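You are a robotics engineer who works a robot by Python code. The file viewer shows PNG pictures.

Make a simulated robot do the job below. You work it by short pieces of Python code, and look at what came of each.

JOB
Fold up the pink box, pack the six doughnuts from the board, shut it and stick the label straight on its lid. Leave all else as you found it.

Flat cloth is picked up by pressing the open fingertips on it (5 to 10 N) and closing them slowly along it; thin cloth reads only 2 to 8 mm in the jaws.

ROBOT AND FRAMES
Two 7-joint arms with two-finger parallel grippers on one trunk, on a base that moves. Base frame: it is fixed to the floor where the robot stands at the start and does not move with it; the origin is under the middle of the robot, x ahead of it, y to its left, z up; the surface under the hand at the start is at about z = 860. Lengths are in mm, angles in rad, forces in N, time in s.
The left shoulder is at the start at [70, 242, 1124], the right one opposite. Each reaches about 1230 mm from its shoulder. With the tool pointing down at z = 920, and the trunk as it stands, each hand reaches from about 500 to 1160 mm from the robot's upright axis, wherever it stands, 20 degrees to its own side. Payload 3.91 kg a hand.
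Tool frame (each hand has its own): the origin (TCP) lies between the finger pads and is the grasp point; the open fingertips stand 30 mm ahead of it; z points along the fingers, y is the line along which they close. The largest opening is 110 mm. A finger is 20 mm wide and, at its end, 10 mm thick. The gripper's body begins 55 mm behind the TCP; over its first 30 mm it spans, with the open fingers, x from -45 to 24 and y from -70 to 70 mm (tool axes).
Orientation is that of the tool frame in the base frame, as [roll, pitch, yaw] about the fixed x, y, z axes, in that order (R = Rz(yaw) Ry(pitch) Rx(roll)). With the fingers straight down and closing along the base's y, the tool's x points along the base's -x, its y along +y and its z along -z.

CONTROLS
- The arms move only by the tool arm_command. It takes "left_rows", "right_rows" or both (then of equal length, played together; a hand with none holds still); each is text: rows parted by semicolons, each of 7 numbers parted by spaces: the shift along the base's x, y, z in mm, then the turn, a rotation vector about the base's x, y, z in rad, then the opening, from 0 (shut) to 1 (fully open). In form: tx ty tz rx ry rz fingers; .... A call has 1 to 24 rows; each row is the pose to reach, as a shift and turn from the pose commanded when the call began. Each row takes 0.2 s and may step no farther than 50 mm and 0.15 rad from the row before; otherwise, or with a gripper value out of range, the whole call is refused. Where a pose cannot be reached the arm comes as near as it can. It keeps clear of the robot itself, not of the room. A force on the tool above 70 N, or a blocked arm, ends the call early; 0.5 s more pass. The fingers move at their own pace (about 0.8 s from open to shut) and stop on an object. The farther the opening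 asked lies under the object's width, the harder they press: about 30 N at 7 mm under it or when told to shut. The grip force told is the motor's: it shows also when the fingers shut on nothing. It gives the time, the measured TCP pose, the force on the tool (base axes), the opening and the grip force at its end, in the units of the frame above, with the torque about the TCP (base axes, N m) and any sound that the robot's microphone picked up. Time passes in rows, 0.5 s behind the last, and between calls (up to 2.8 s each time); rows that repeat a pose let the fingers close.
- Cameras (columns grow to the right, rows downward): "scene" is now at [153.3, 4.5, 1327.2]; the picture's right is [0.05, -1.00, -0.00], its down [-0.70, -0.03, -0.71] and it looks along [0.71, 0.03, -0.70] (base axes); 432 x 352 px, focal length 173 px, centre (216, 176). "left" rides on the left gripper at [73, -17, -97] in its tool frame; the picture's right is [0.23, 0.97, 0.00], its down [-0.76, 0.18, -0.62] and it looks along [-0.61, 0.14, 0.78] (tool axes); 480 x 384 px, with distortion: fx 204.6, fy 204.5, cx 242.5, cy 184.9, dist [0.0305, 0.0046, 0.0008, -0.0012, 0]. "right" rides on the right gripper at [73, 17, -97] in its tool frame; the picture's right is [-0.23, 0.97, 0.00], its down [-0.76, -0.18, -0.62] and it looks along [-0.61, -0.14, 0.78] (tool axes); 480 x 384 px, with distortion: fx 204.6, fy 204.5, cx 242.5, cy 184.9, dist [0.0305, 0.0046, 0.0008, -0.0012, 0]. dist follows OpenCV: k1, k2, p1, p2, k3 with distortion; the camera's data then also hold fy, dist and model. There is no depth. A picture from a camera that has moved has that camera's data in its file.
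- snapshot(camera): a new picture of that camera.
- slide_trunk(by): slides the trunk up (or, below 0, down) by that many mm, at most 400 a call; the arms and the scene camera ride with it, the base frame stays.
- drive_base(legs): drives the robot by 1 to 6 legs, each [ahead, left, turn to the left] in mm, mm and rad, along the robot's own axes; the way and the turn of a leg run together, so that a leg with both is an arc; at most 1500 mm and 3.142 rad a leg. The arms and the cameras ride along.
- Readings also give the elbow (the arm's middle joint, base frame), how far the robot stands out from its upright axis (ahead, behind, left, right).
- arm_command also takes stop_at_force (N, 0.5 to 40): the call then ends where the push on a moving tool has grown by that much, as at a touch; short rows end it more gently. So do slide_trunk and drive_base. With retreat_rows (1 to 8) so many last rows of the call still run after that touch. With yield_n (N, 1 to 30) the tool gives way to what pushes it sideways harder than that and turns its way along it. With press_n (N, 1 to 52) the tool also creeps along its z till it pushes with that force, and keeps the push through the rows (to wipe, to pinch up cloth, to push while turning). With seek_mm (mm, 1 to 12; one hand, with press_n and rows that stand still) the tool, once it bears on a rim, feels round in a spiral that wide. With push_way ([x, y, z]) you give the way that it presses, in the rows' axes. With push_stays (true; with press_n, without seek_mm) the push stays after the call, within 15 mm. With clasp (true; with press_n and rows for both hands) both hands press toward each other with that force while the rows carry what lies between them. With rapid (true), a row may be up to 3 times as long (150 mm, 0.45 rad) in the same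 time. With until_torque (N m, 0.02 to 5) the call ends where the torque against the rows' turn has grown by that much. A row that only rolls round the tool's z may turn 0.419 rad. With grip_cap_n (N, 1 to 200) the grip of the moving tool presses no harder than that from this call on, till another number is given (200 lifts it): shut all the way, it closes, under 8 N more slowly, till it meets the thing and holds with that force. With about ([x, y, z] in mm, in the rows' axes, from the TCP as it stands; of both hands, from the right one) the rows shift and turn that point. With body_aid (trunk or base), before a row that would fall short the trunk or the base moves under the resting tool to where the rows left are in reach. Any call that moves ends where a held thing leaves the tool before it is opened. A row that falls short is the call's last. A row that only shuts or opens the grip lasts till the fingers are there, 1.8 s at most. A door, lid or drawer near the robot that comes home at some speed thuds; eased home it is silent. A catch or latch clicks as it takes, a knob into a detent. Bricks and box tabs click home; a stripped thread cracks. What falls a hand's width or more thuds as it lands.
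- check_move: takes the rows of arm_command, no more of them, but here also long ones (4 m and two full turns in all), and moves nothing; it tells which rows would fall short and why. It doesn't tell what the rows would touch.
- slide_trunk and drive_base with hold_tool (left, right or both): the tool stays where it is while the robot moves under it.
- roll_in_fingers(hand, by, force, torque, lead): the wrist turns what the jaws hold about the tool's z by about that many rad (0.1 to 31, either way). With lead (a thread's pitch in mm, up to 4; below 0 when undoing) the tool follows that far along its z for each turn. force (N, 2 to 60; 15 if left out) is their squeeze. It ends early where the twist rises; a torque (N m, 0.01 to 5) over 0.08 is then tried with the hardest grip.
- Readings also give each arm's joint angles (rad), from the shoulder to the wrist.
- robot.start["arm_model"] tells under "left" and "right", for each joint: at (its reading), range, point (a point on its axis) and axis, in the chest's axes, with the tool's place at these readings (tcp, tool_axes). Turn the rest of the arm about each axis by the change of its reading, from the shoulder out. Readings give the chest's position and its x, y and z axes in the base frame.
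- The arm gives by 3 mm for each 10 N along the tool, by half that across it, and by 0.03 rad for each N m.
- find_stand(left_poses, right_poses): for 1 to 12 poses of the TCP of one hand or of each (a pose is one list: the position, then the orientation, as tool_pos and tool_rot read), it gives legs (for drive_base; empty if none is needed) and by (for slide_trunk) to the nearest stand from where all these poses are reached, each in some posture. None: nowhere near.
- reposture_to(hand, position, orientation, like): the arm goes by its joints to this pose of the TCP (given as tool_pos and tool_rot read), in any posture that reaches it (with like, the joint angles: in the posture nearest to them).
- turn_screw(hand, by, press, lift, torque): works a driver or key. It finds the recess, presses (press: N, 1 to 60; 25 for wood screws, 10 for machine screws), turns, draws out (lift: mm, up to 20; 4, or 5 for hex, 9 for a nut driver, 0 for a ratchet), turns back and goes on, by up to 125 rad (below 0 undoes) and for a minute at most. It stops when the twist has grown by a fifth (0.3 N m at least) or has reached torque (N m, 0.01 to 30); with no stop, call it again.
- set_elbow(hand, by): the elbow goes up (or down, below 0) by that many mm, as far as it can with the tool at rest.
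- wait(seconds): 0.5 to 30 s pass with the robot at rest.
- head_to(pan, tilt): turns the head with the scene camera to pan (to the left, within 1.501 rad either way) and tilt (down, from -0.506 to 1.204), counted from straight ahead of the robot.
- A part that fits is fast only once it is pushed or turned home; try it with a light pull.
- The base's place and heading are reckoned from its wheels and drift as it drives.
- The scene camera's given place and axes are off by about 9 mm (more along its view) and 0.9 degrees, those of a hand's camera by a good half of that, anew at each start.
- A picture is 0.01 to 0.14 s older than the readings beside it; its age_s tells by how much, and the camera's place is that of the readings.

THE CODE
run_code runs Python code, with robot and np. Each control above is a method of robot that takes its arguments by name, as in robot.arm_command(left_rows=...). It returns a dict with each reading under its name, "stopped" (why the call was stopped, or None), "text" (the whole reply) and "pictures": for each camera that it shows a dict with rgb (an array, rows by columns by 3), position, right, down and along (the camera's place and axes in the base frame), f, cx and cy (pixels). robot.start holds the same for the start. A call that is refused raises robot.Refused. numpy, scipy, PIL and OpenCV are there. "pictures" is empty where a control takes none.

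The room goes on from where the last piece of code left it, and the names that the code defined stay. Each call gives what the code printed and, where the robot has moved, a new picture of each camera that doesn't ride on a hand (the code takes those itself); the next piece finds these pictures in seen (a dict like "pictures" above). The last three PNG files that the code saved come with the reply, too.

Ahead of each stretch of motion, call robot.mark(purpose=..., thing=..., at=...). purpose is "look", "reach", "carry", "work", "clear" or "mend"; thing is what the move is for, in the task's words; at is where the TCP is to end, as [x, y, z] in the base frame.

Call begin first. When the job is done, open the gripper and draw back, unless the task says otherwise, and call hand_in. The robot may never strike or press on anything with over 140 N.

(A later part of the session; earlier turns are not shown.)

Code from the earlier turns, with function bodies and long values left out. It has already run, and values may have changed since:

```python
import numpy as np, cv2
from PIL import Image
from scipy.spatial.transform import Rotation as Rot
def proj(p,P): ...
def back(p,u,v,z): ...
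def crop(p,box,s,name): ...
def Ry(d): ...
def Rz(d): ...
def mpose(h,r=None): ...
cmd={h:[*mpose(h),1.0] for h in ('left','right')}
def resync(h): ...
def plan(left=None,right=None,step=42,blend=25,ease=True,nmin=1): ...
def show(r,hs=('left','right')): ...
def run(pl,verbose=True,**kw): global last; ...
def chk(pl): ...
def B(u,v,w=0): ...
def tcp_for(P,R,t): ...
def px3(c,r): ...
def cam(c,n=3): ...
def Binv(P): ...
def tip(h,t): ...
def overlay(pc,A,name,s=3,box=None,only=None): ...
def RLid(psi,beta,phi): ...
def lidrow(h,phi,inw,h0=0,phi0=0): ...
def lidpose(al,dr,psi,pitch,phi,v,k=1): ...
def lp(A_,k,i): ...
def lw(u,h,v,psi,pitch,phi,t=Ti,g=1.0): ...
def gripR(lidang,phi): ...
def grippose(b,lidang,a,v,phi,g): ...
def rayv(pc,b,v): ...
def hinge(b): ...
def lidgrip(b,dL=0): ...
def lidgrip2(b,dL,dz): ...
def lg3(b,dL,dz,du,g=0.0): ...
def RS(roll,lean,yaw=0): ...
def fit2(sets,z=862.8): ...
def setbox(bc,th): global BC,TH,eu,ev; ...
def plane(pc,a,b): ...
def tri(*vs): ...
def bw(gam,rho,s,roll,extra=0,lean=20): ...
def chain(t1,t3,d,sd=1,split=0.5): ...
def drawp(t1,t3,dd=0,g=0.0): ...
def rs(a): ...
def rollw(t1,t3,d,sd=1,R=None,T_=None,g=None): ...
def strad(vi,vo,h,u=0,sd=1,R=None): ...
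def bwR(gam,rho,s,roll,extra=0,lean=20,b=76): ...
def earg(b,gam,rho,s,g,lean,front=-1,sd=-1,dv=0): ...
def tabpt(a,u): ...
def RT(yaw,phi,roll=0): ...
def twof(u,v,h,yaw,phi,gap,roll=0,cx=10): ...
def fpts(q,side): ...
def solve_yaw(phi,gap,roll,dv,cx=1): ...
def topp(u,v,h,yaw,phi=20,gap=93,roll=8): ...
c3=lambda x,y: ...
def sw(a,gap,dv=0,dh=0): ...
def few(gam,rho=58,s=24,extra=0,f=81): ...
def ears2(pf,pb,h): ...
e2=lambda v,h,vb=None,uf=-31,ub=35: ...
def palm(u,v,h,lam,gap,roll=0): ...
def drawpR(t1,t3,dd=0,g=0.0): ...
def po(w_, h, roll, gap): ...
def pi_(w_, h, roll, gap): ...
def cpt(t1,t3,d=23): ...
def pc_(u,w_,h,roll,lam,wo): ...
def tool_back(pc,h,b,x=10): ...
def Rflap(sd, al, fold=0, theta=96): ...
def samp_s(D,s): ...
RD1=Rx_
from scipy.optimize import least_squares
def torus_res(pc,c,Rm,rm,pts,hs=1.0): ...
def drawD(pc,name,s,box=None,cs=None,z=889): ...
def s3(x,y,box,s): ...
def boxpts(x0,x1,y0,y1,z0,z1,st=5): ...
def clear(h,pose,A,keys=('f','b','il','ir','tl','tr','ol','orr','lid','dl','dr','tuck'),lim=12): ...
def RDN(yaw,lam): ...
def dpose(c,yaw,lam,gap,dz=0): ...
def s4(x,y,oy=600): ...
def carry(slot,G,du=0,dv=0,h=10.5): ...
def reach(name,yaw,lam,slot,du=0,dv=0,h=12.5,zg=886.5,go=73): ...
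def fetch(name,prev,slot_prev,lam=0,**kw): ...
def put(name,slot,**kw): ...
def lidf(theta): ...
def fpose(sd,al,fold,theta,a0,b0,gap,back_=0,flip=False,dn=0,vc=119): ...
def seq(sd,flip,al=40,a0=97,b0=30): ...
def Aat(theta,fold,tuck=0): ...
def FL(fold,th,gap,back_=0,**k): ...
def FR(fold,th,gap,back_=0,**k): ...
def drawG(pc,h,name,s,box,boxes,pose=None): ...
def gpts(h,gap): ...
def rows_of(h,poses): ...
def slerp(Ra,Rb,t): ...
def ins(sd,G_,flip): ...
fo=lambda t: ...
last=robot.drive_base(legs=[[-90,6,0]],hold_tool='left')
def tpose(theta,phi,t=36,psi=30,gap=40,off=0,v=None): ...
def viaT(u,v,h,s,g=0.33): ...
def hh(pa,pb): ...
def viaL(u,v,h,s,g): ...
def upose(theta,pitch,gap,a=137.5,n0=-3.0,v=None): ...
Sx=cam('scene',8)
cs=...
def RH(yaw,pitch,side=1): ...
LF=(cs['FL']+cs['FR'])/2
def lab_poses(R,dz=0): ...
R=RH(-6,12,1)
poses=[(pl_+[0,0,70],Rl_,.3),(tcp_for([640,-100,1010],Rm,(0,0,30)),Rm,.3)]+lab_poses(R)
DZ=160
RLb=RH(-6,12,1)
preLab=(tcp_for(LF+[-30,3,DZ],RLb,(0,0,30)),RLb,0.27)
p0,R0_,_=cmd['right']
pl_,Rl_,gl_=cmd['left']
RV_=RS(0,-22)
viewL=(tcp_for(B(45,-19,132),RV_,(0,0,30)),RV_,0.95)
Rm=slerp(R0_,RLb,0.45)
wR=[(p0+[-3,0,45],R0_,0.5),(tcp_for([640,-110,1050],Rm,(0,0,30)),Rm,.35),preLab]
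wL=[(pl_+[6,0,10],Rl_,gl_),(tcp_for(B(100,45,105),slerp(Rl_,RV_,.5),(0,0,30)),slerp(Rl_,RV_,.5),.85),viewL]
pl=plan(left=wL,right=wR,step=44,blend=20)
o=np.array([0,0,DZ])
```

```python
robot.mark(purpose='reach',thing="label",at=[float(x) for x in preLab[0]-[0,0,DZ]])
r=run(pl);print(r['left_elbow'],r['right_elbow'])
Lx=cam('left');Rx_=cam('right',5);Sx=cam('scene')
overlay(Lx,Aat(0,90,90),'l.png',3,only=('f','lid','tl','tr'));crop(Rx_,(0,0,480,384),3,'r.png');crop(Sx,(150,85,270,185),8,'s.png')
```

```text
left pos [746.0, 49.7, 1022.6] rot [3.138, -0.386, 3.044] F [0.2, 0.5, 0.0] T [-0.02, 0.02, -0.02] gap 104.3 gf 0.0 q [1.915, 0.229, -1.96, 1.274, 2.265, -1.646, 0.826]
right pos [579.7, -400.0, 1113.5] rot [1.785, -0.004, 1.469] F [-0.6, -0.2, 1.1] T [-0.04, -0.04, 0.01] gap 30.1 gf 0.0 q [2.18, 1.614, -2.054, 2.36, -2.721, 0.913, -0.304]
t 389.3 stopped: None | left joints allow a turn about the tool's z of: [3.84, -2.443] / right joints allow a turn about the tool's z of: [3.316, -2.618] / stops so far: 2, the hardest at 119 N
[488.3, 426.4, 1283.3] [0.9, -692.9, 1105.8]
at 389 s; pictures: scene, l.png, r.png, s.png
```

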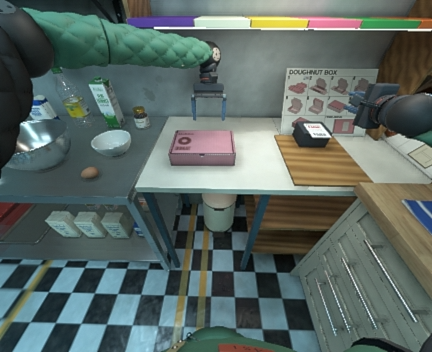

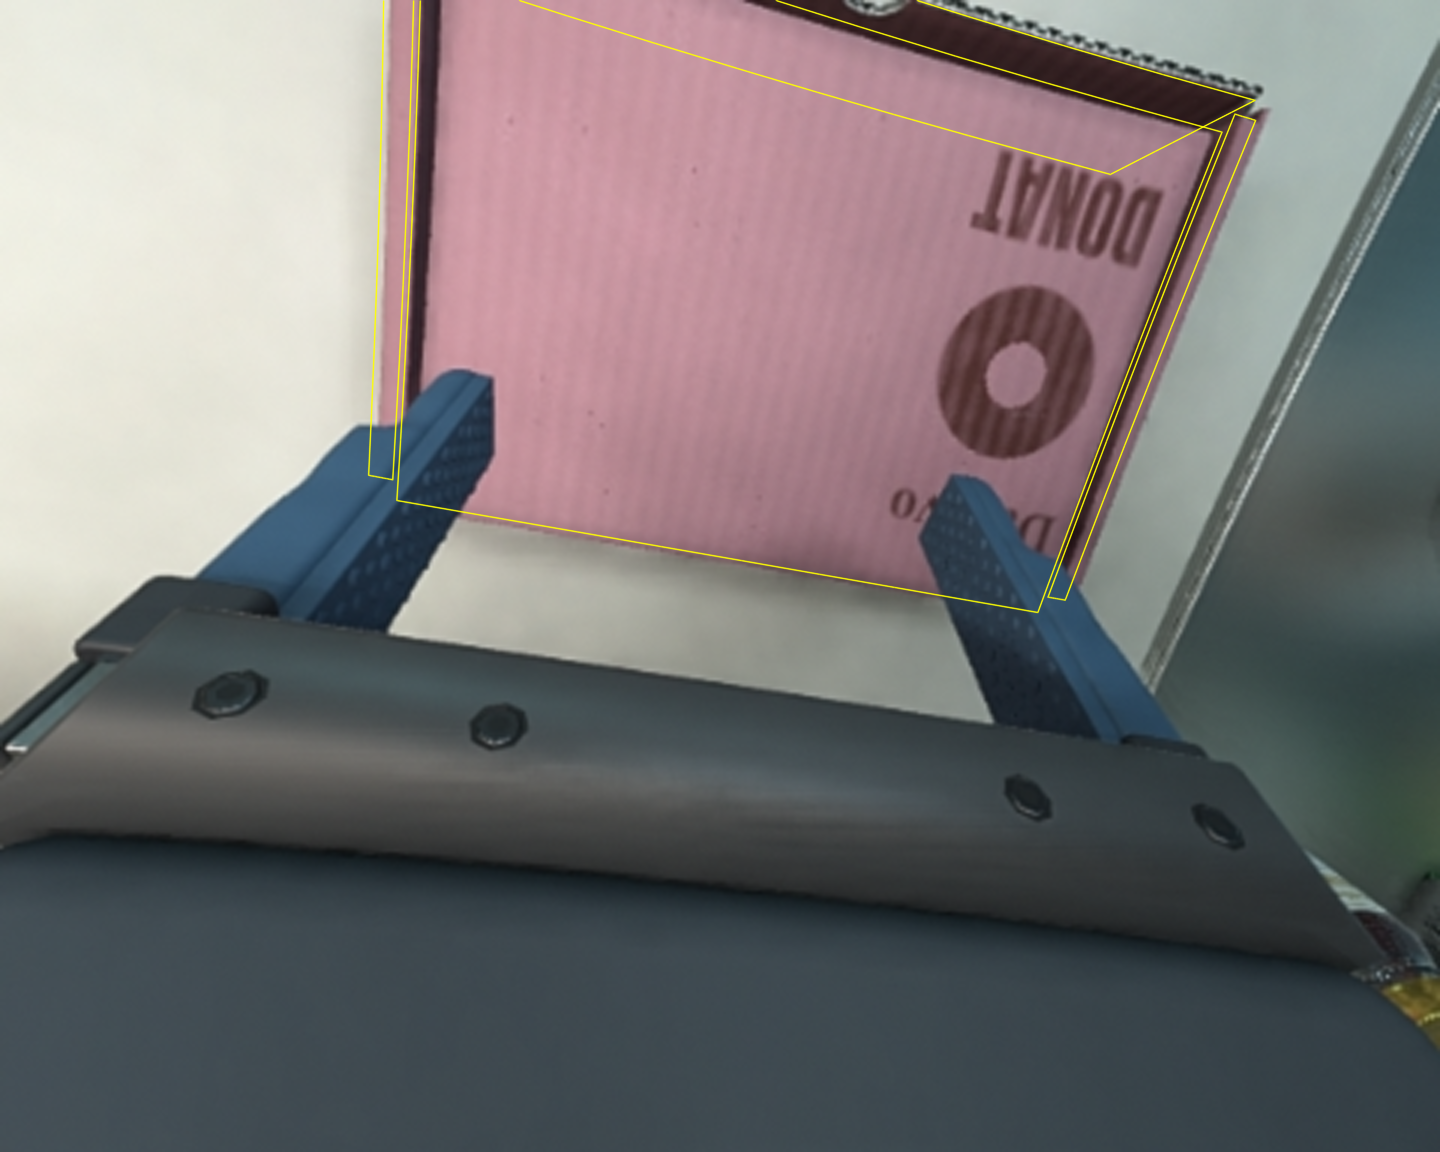

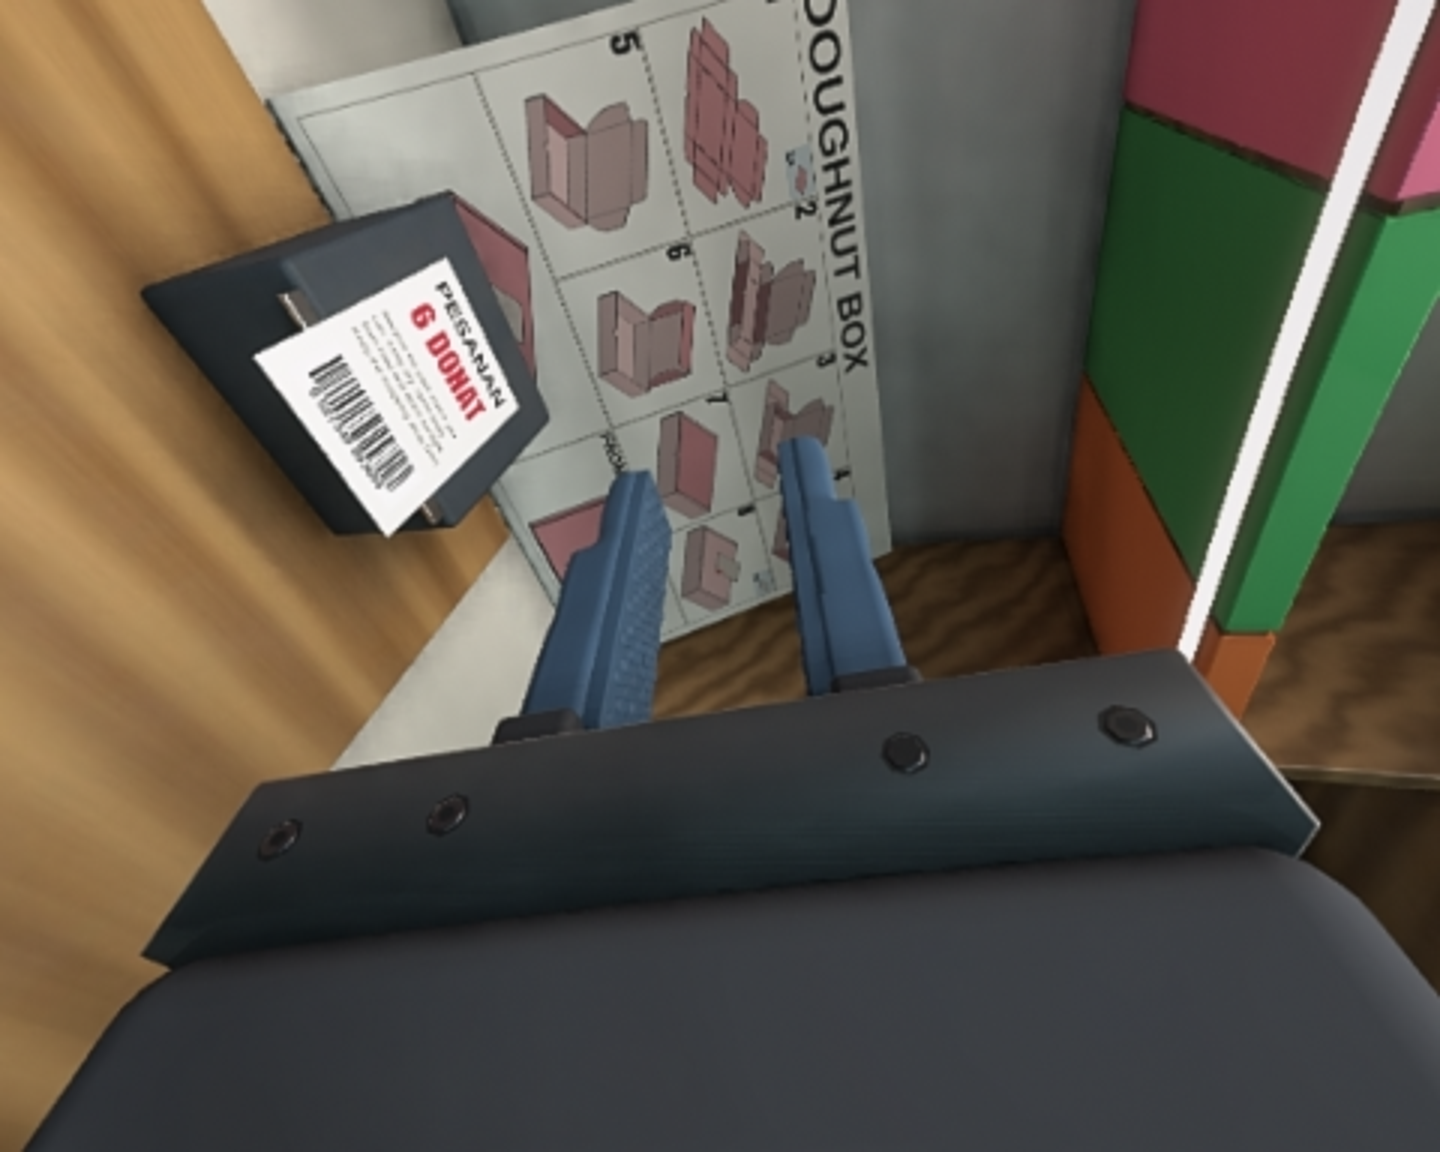

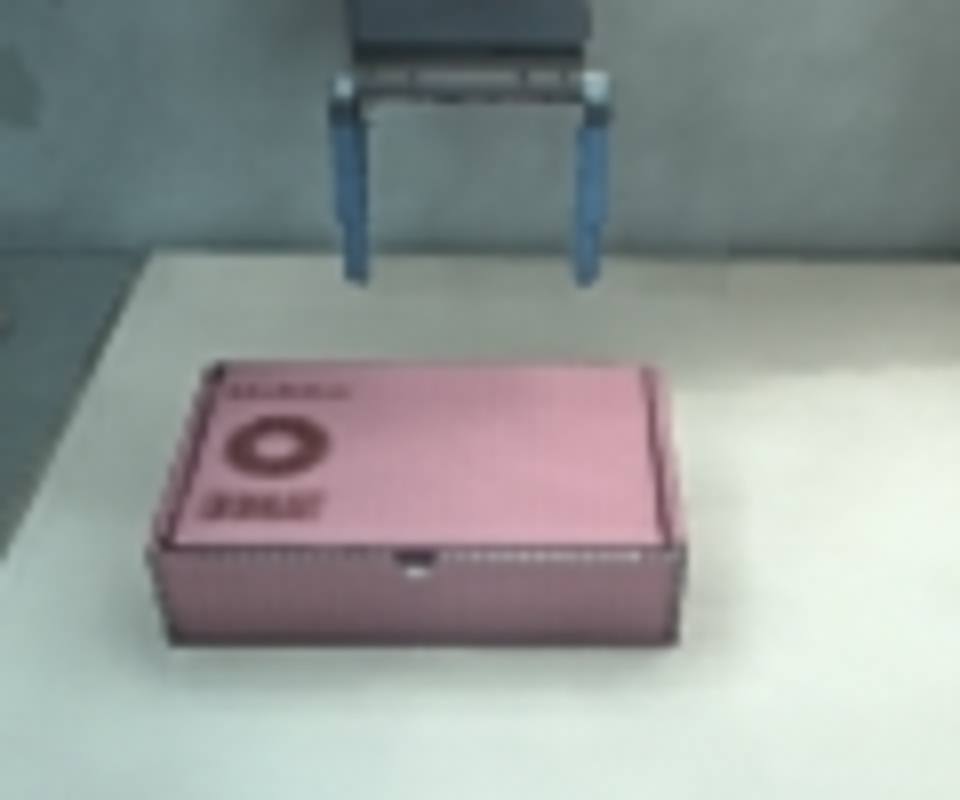

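```python
RL1=Rx_;LV1=Lx
def chest(r=None):
    r=r or last;return np.array(r['chest position'],float),np.array(r['chest axes'],float).T
def fk(h,q):
    am=robot.start['arm_model'][h];Rr=np.eye(3);t=np.zeros(3);pts=[]
    for i in range(7):
        p=Rr@np.array(am['point'][i])+t;a=Rr@np.array(am['axis'][i]);a/=np.linalg.norm(a);pts.append(p)
        Q=Rot.from_rotvec(a*(q[i]-am['at'][i])).as_matrix();Rr=Q@Rr;t=Q@(t-p)+p
    return Rr@np.array(am['tcp'])+t,Rr@np.array(am['tool_axes']).T,pts
C0,CR=chest();q=last['right_joint angles'];p,R,pts=fk('right',q);print(C0+CR@p,last['right_tool_pos'],C0+CR@pts[3],last['right_elbow'],np.abs(CR@R-mpose('right')[1]).max())
rng=np.array(robot.start['arm_model']['right']['range'])
def ik(h,P,R,ez,dzt=0,q0=None):
    C=C0+[0,0,dzt]
    def f(q):
        p,Rq,pts=fk(h,q);return np.r_[C+CR@p-P,200*Rot.from_matrix(CR@Rq@R.T).as_rotvec(),0.2*((C+CR@pts[3])[2]-ez)]
    s=least_squares(f,q0 if q0 is not None else last[h+'_joint angles']);return s.x,C+CR@fk(h,s.x)[2][3],np.abs(s.fun).max()
for dzt in(0,-80,-160):
  for nm,P in(('pre',LF+[-25,3,0]),('grip',LF+[15,0,0]),('lid',B(-45,-19,72))):
    for ez in(1150,1250,1350):
        q,e,err=ik('right',tcp_for(P,RLb,(0,0,30)),RLb,ez+dzt,dzt);ok=((q>rng[:,0])&(q<rng[:,1])).all()
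        print(dzt,nm,e.round(0),q.round(2),'OK' if ok else '--',round(err,1))
```

```text
[ 570.53 -399.88 1122.97] [579.7, -400.0, 1113.5] [   0.05 -695.07 1104.59] [0.9, -692.9, 1105.8] 0.008858109008590576
0 pre [  43. -691. 1150.] [ 2.66  1.47 -3.    2.3  -3.29  0.87  0.23] -- 0.0
0 pre [  84. -668. 1250.] [-3.56  1.26  3.11  2.3  -3.39  0.91  0.52] -- 0.0
0 pre [ 142. -615. 1350.] [-3.61  1.01  3.02  2.3  -3.47  0.99  0.83] -- 0.0
0 grip [  76. -686. 1150.] [ 5.4   1.71 -5.72  2.22 -3.27  0.85  0.23] -- 0.0
0 grip [ 115. -661. 1250.] [-0.58  1.91  0.14  2.22 -3.36  0.89  0.53] -- 0.0
0 grip [ 170. -604. 1350.] [-0.55  2.16 -0.03  2.22 -3.45  0.96  0.85] -- 0.0
0 lid [ 470. -385. 1150.] [ 1.67  0.51 -1.98  2.23 -3.    1.75  0.39] -- 0.0
0 lid [ 473. -335. 1250.] [ 1.88  0.4  -2.2   2.23 -2.88  1.7   0.62] -- 0.0
0 lid [ 459. -252. 1350.] [ 2.08  0.23 -2.41  2.23 -2.74  1.61  0.88] OK 0.0
-80 pre [  19. -693. 1070.] [-0.01  1.65 -0.13  2.33 -3.04  0.85  0.02] -- 0.0
-80 pre [  39. -675. 1170.] [-3.28  1.3   3.04  2.33 -3.16  0.84  0.3 ] -- 0.0
-80 pre [  72. -634. 1270.] [-3.36  1.08  2.99  2.33 -3.28  0.86  0.61] -- 0.0
-80 grip [  54. -689. 1070.] [ 2.44  1.47 -2.58  2.25 -3.03  0.84  0.02] -- 0.0
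-80 grip [  73. -670. 1170.] [ 2.78  1.28 -3.03  2.25 -3.14  0.82  0.31] -- 0.0
-80 grip [ 104. -626. 1270.] [ 2.81  1.06 -3.17  2.25 -3.26  0.84  0.63] -- 0.0
-80 lid [ 458. -407. 1070.] [ 1.66  0.56 -1.79  2.26 -2.94  1.76  0.23] -- 0.0
-80 lid [ 455. -378. 1170.] [ 1.88  0.49 -2.01  2.26 -2.82  1.71  0.44] OK 0.0
-80 lid [ 439. -324. 1270.] [ 2.09  0.38 -2.23  2.26 -2.71  1.62  0.66] OK 0.0
-160 pre [  12. -694.  990.] [ 0.2   1.64 -0.15  2.33 -2.79  0.88 -0.18] OK 0.0
-160 pre [  12. -678. 1090.] [ 3.2   1.31 -3.25  2.33 -2.89  0.81  0.09] -- 0.0
-160 pre [  23. -640. 1190.] [ 3.12  1.11 -3.29  2.33 -3.03  0.77  0.39] -- 0.0
-160 grip [  47. -690.  990.] [ 2.47  1.49 -2.42  2.25 -2.79  0.86 -0.18] OK 0.0
-160 grip [  47. -674. 1090.] [ 2.94  1.31 -3.    2.25 -2.89  0.8   0.09] -- 0.0
-160 grip [  58. -636. 1190.] [ 2.98  1.1  -3.15  2.25 -3.03  0.76  0.4 ] -- 0.0
-160 lid [ 454. -415.  990.] [ 1.65  0.58 -1.59  2.27 -2.86  1.79  0.07] OK 0.0
-160 lid [ 442. -404. 1090.] [ 1.88  0.55 -1.83  2.27 -2.74  1.72  0.27] OK 0.0
-160 lid [ 419. -370. 1190.] [ 2.1   0.47 -2.05  2.27 -2.64  1.62  0.47] OK 0.0
at 389 s; pictures: none, as the robot has not moved
```

```python
crop(RL1,(70,70,200,190),9,'r.png')
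S2=cam('scene',8);crop(S2,(290,110,345,155),20,'s.png')
```

```text
at 389 s; pictures: r.png, s.png
```

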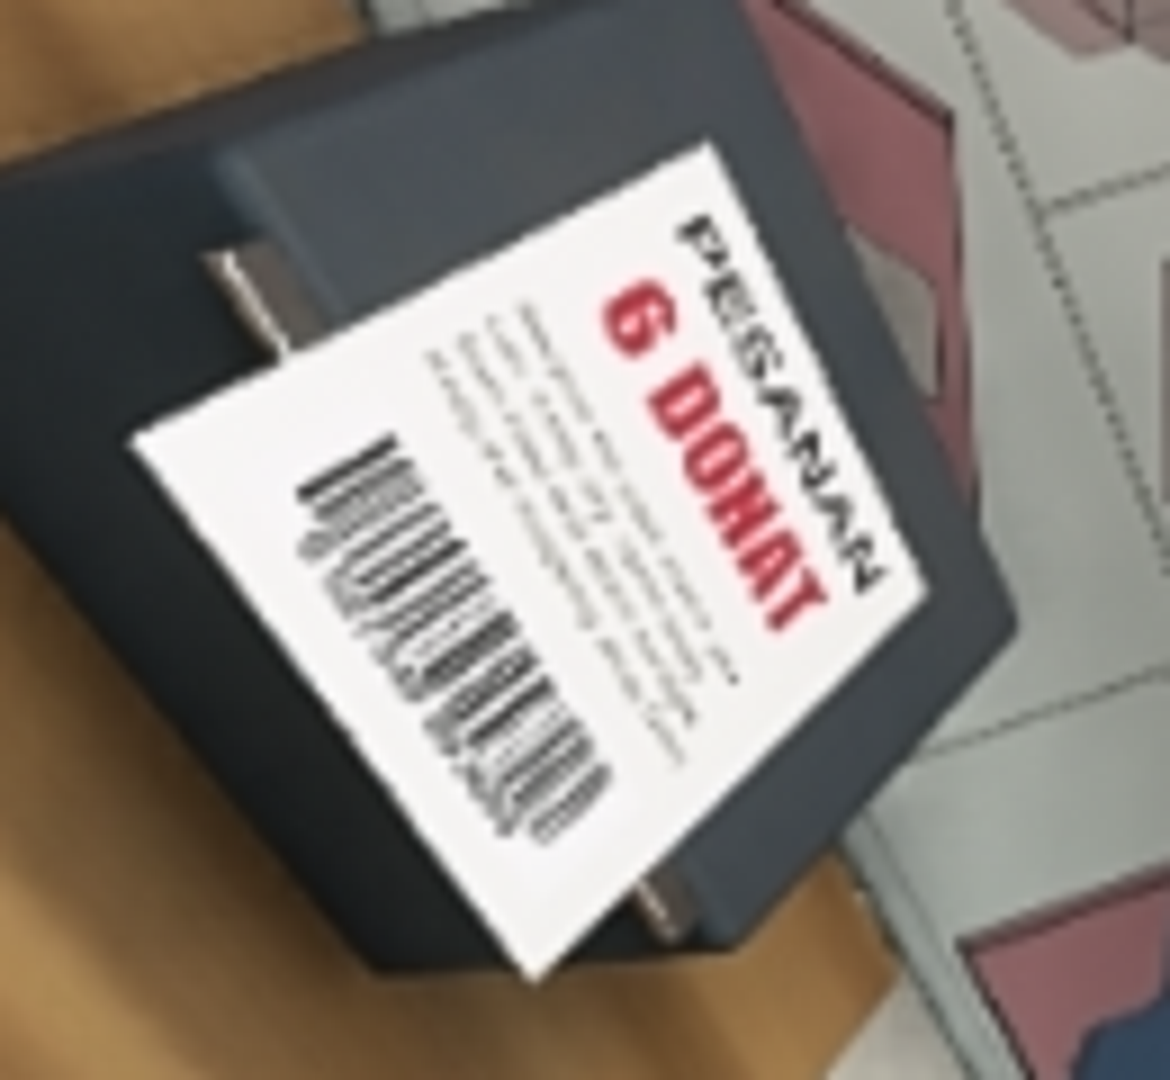

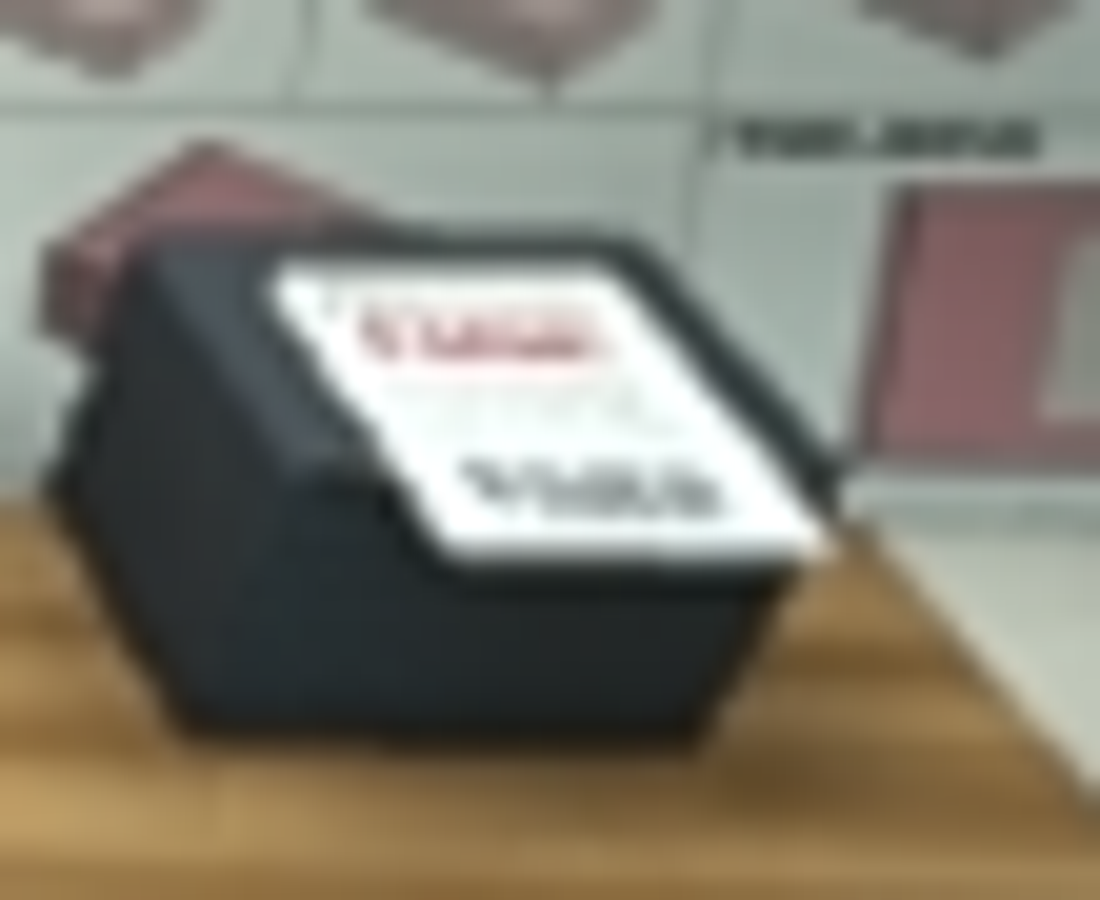

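```python
hp=dict(FL=(127,440),FR=(533,988),BR=(930,590),BL=(710,140));sp=dict(FL=(450,560),FR=(835,558),BR=(605,262),BL=(265,262))
LC={k:tri((RL1,s3(*hp[k],(70,70),9)),(S2,s3(*sp[k],(290,110),20))) for k in hp}
for k in LC: print(k,LC[k].round(1))
# rectangle fit on the hand picture + earlier close views of the front left corner
def rect(x): 
    c=x[:3];Rr=Rz(x[3])@Ry(x[6]);return {k:c+Rr@np.array([su*x[4]/2,sv*x[5]/2,0]) for k,su,sv in(('FL',-1,1),('FR',-1,-1),('BR',1,-1),('BL',1,1))}
def resL(x):
    q=rect(x);o=[]
    for k in q:
        o+=list(proj(RL1,q[k])[0]-np.array(px3(*s3(*hp[k],(70,70),9))));o+=list(0.7*(proj(S2,q[k])[0]-np.array(px3(*s3(*sp[k],(290,110),20)))))
    o+=list(0.5*(proj(RD1,q['FL'])[0]-np.array(px3(803,691))));return np.array(o+[0.5*x[6]])
f=least_squares(resL,[705,-412,947,-6,110,72,0]);print(f.x.round(1),np.abs(f.fun).max());LQ=rect(f.x);LF=(LQ['FL']+LQ['FR'])/2;print('front mid',LF)
print('bar',back(RL1,*px3(*s3(283,350,(70,70),9)),f.x[2]).round(1),'body front',back(RL1,*px3(*s3(335,328,(70,70),9)),f.x[2]).round(1))
RLb=RH(-6,10,-1);tgt=tcp_for(LF+[-30,3,0],RLb,(0,0,30))
qn=np.array(last['right_joint angles'])
for ez in(1090,1110):
    q,e,err=ik('right',tgt,RLb,ez,0,q0=np.r_[qn[:4],-0.1,-0.9,0.1]);print(q.round(2),e.round(0),err)
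for s in np.linspace(0,1,9):
    p,R,pts=fk('right',qn+(q-qn)*s);P=C0+CR@p;R=CR@R;Q=np.vstack(list(gpts('right',30).values()))@R.T+P
    print(round(s,2),(P+R@[0,0,30]).round(0),'lowest',Q[:,2].min().round(0),'maxx',Q[:,0].max().round(0),'elbow',(C0+CR@pts[3]).round(0))
```

```text
FL [ 650.1 -365.8  945.3]
FR [ 642.3 -443.3  945.2]
BR [ 743.  -445.1  958.9]
BL [ 755.6 -374.   955.5]
[ 701.6 -407.   950.4   -6.3  113.8   75.8   -0.5] 0.8804716321663192
front mid [ 645.03 -400.82  949.83]
bar [ 673.1 -364.7  950.4] body front [ 681.3 -366.   950.4]
[ 0.58  1.54 -0.86  2.31 -0.15 -0.87  0.1 ] [  26. -693. 1090.] 5.684341886080801e-13
[ 2.06  1.54 -2.37  2.31 -0.17 -0.88  0.16] [  32. -693. 1110.] 4.547473508864641e-13
0.0 [ 600. -403. 1117.] lowest 1068.0 maxx 606.0 elbow [   0. -695. 1105.]
0.12 [ 592. -336. 1062.] lowest 1025.0 maxx 603.0 elbow [   4. -695. 1106.]
0.25 [ 574. -277. 1038.] lowest 1010.0 maxx 589.0 elbow [   8. -695. 1107.]
0.38 [ 560. -237. 1042.] lowest 1018.0 maxx 577.0 elbow [  12. -695. 1107.]
0.5 [ 560. -225. 1059.] lowest 1019.0 maxx 579.0 elbow [  16. -694. 1108.]
0.62 [ 577. -241. 1070.] lowest 993.0 maxx 593.0 elbow [  21. -694. 1109.]
0.75 [ 601. -283. 1059.] lowest 968.0 maxx 612.0 elbow [  25. -694. 1109.]
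0.88 [ 619. -339. 1018.] lowest 941.0 maxx 622.0 elbow [  28. -693. 1110.]
1.0 [ 615. -398.  950.] lowest 898.0 maxx 620.0 elbow [  32. -693. 1110.]
at 389 s; pictures: none, as the robot has not moved
```

```python
RLb=RH(-6.3,10,-1);eL=Rz(-6.3)@np.array([1.,0,0])
tgt=tcp_for(LF-36*eL+[0,0,5],RLb,(0,0,30))
robot.mark(purpose='reach',thing="label",at=[float(x) for x in tgt])
last=robot.reposture_to(hand='right',position=[float(x) for x in tgt],orientation=[float(x) for x in Rot.from_matrix(RLb).as_euler('xyz')],like=[2.1,1.54,-2.3,2.31,-0.17,-0.88,0.16])
show(last,('right',));print(last['right_elbow'],last['left_tool_pos']);resync('right');print(tgt-cmd['right'][0])
Rx_=cam('right',4);im=cv2.resize(Rx_['rgb'],None,fx=3,fy=3,interpolation=cv2.INTER_CUBIC)
def drawQ(pc,Q,name,s=3,box=None):
    im=cv2.resize(pc['rgb'],None,fx=s,fy=s,interpolation=cv2.INTER_CUBIC);Q=np.array(Q)
    for a,b in zip(Q,np.roll(Q,-1,0)):
        uv=proj(pc,a+(b-a)*np.linspace(0,1,9)[:,None])*s+(s-1)/2;cv2.polylines(im,[(uv*8).astype(np.int32)],False,(0,255,255),1,cv2.LINE_AA,3)
    if box: im=im[box[1]*s:box[3]*s,box[0]*s:box[2]*s]
    Image.fromarray(im).save(name)
drawQ(Rx_,[LQ[k] for k in('FL','FR','BR','BL')],'r.png')
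```

```text
right pos [580.1, -394.7, 959.7] rot [-1.748, 0.005, -1.681] F [-0.1, 0.2, -0.1] T [0.02, -0.01, 0.0] gap 30.1 gf 0.1 q [1.737, 1.576, -2.012, 2.342, -0.14, -0.883, 0.12]
t 394.0 stopped: None | stops so far: 2, the hardest at 119 N
[17.2, -689.2, 1106.5] [744.7, 50.7, 1021.9]
[-0.22  1.07  0.34]
at 394 s; pictures: scene, r.png
```

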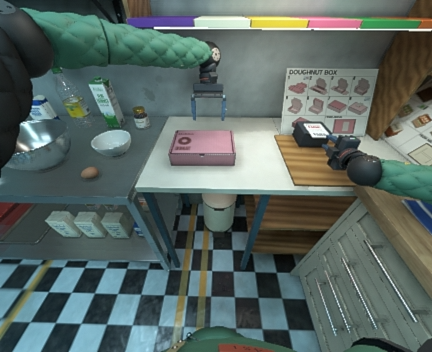

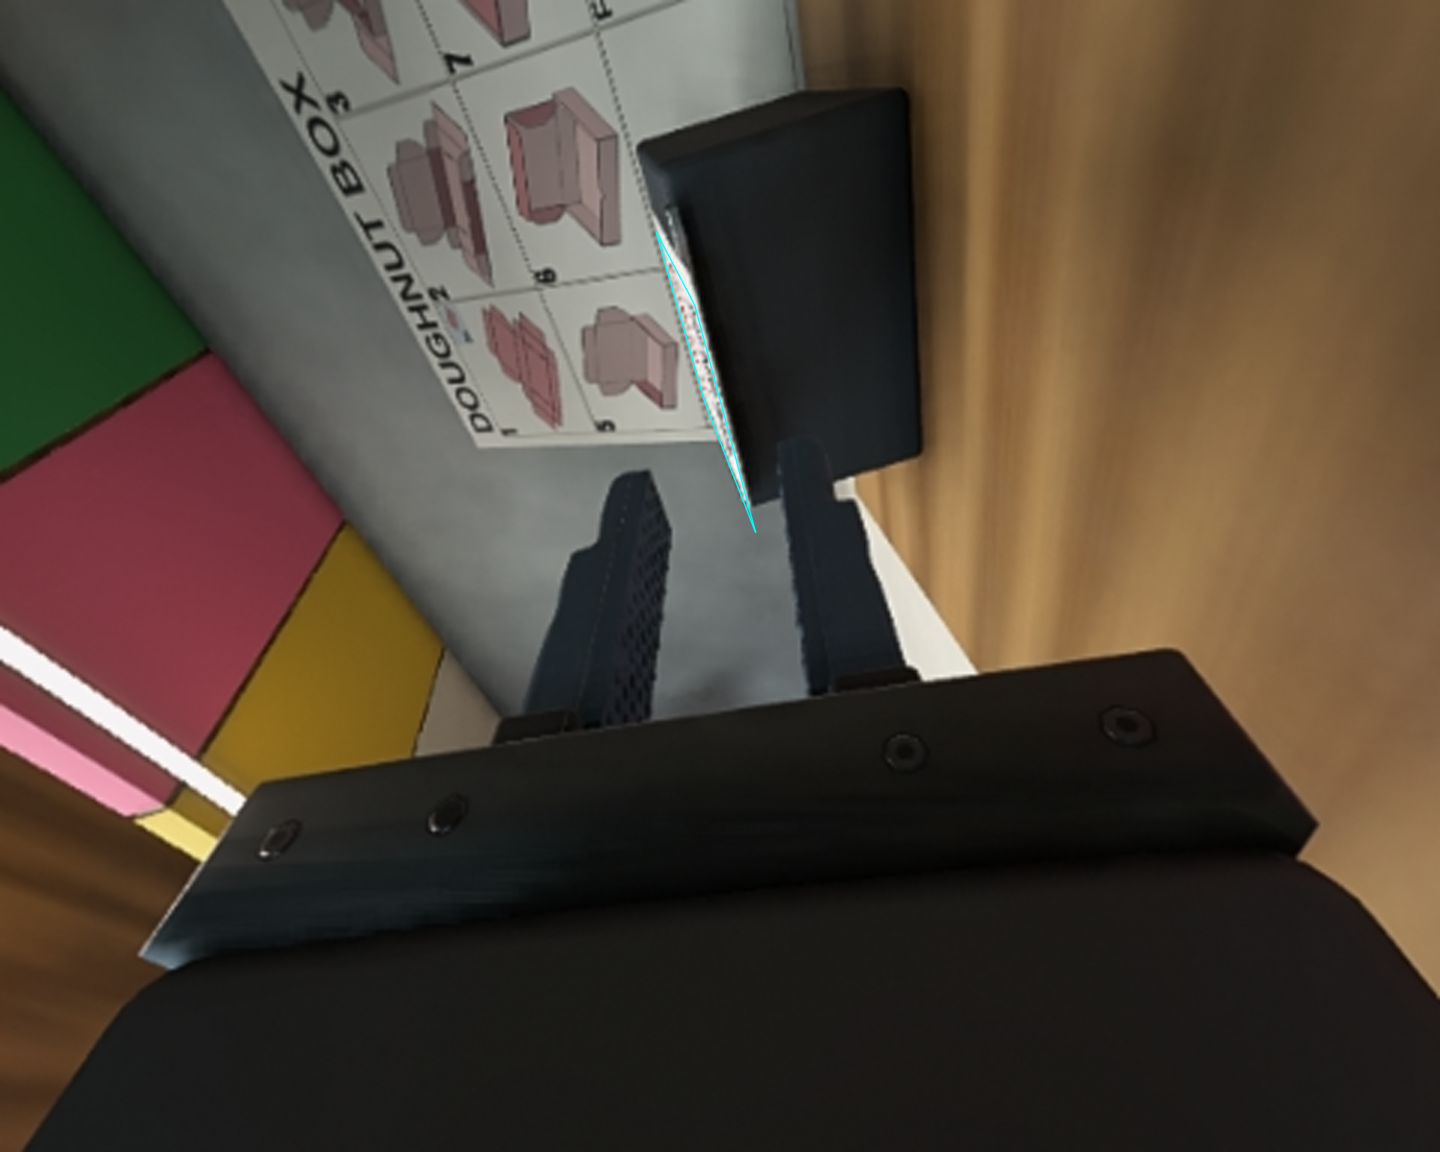

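```python
RLg=RH(-6.3,5,-1);LG=LF+16*eL+[0,0,-0.3]
def lp(P,R,g): return (tcp_for(P,R,(0,0,30)),R,g/110)
rows=[lp(LF-26*eL+[0,0,3],RH(-6.3,8,-1),26),lp(LF-6*eL+[0,0,0.5],RH(-6.3,6,-1),20),lp(LF+9*eL,RLg,16),lp(LG,RLg,12),lp(LG,RLg,0)]
ck=chk({'right':rows})
robot.mark(purpose='reach',thing="label",at=[float(x) for x in rows[-1][0]])
r=run({'right':rows},grip_cap_n=20);print(r['right_elbow'],tip('right',(0,0,30))-LG)
Rx_=cam('right',4);drawQ(Rx_,[LQ[k] for k in('FL','FR','BR','BL')],'r.png',4,(130,0,360,260));Sx=cam('scene',5);crop(Sx,(285,105,385,185),10,'s.png')
```

```text
5 rows: every row is in reach
right pos [630.6, -398.9, 953.7] rot [-1.66, -0.001, -1.681] F [-1.1, 0.2, -0.1] T [-0.02, 0.01, -0.01] gap 0.1 gf 14.9 q [1.689, 1.484, -2.005, 2.236, -0.295, -0.89, 0.258]
t 395.6 stopped: None | right joints allow a turn about the tool's z of: [2.793, -3.316] / stops so far: 2, the hardest at 119 N
[64.4, -684.1, 1109.8] [-0.63  0.39  1.49]
at 396 s; pictures: scene, r.png, s.png
```

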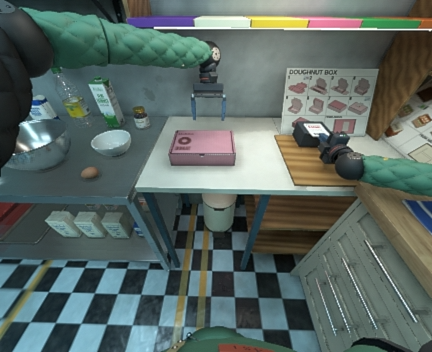

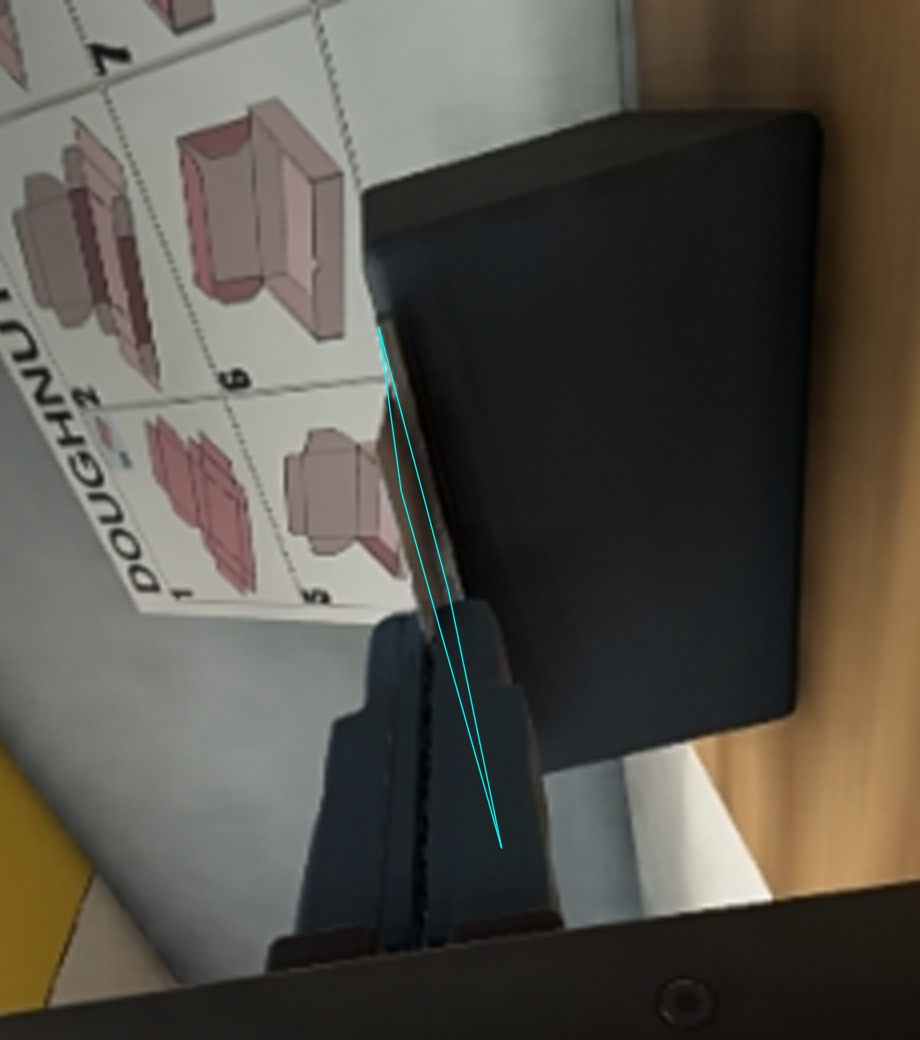

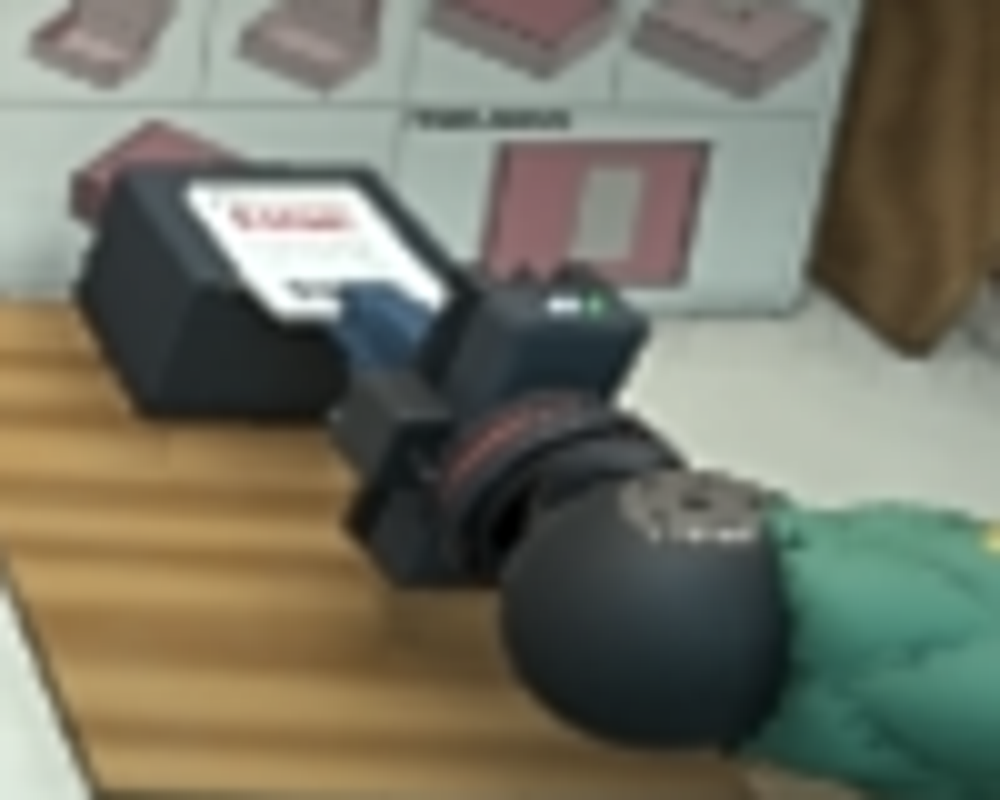

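```python
robot.mark(purpose='work',thing="label (peel it off the dispenser)",at=[float(x) for x in cmd['right'][0]+[0,0,40]])
rows=[lp(LG+[0,0,z]+eL*u,RLg,0) for z,u in((4,0),(9,0),(14,0.5),(19,1),(24,1.5))]
r=run({'right':rows},stop_at_force=5)
Rx_=cam('right',4);drawQ(Rx_,[LQ[k] for k in('FL','FR','BR','BL')],'r.png',4,(130,0,360,260));Sx=cam('scene',5);crop(Sx,(285,105,385,185),10,'s.png')
```

```text
right pos [633.3, -398.8, 975.8] rot [-1.662, 0.0, -1.681] F [0.2, 0.9, 0.2] T [0.0, -0.01, 0.01] gap 0.3 gf 15.6 q [1.71, 1.491, -1.974, 2.243, -0.23, -0.88, 0.206]
t 397.0 stopped: None | right joints allow a turn about the tool's z of: [2.793, -3.316] / stops so far: 2, the hardest at 119 N
at 397 s; pictures: scene, r.png, s.png
```

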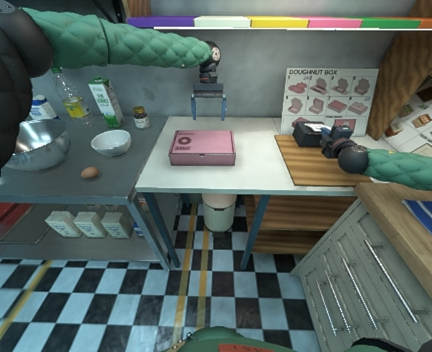

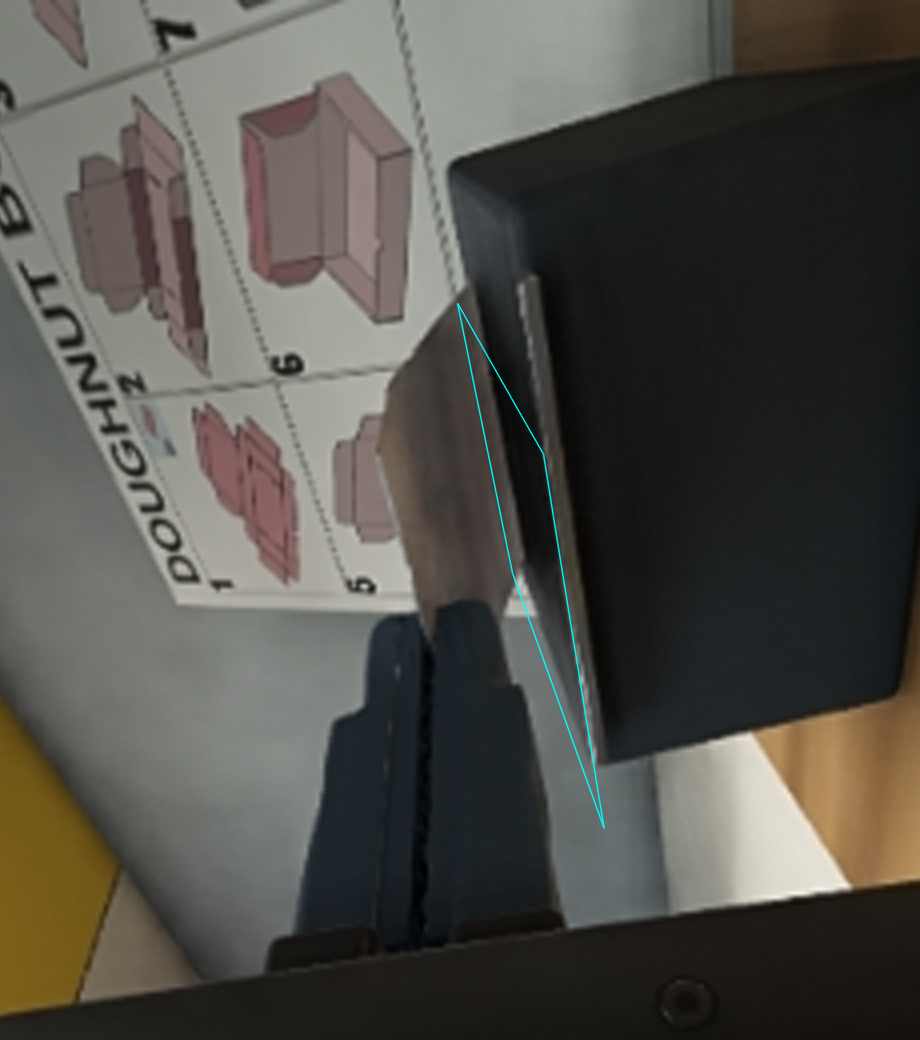

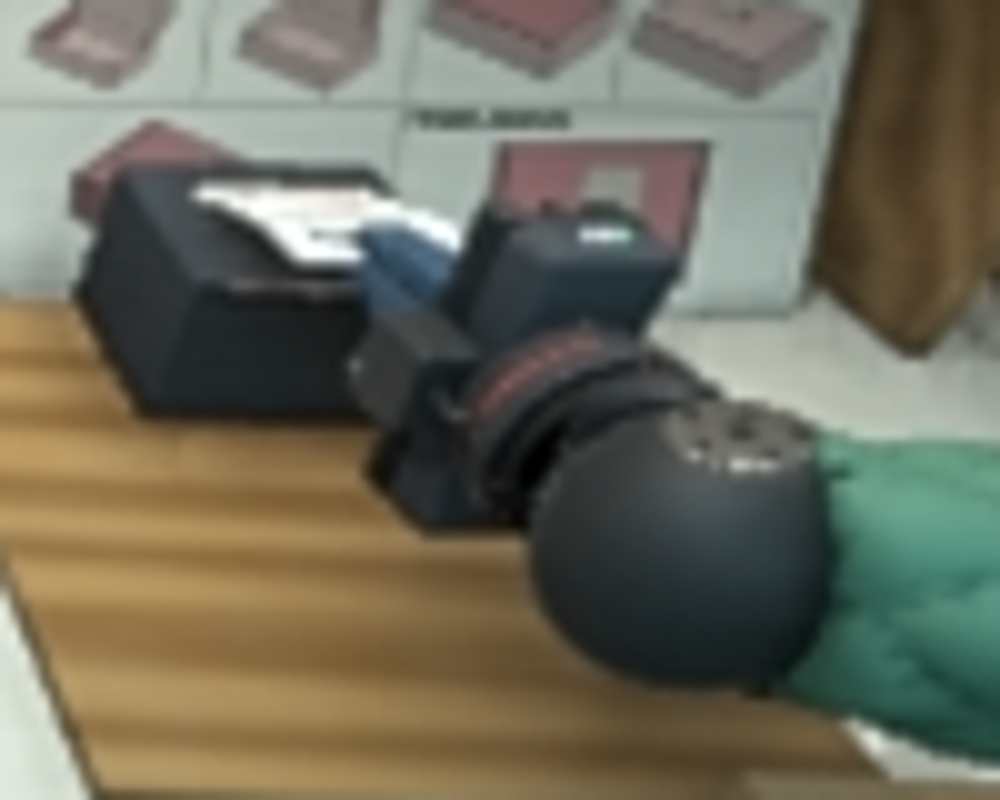

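```python
rows=[lp(LG+[0,0,z]+eL*u,RLg,0) for z,u in((30,2),(38,4),(46,6),(54,7),(62,6),(68,4))]
r=run({'right':rows},stop_at_force=5)
Rx_=cam('right',4);drawQ(Rx_,[LQ[k] for k in('FL','FR','BR','BL')],'r.png',4,(130,0,360,260));Sx=cam('scene',5);crop(Sx,(285,90,385,170),10,'s.png')
```

```text
right pos [635.6, -398.9, 1019.5] rot [-1.662, 0.0, -1.681] F [-0.2, -0.6, -0.5] T [0.0, -0.03, -0.01] gap 0.3 gf 15.9 q [1.751, 1.506, -1.915, 2.255, -0.105, -0.864, 0.106]
t 399.3 stopped: None | right joints allow a turn about the tool's z of: [2.793, -3.142] / stops so far: 2, the hardest at 119 N
at 399 s; pictures: scene, r.png, s.png
```

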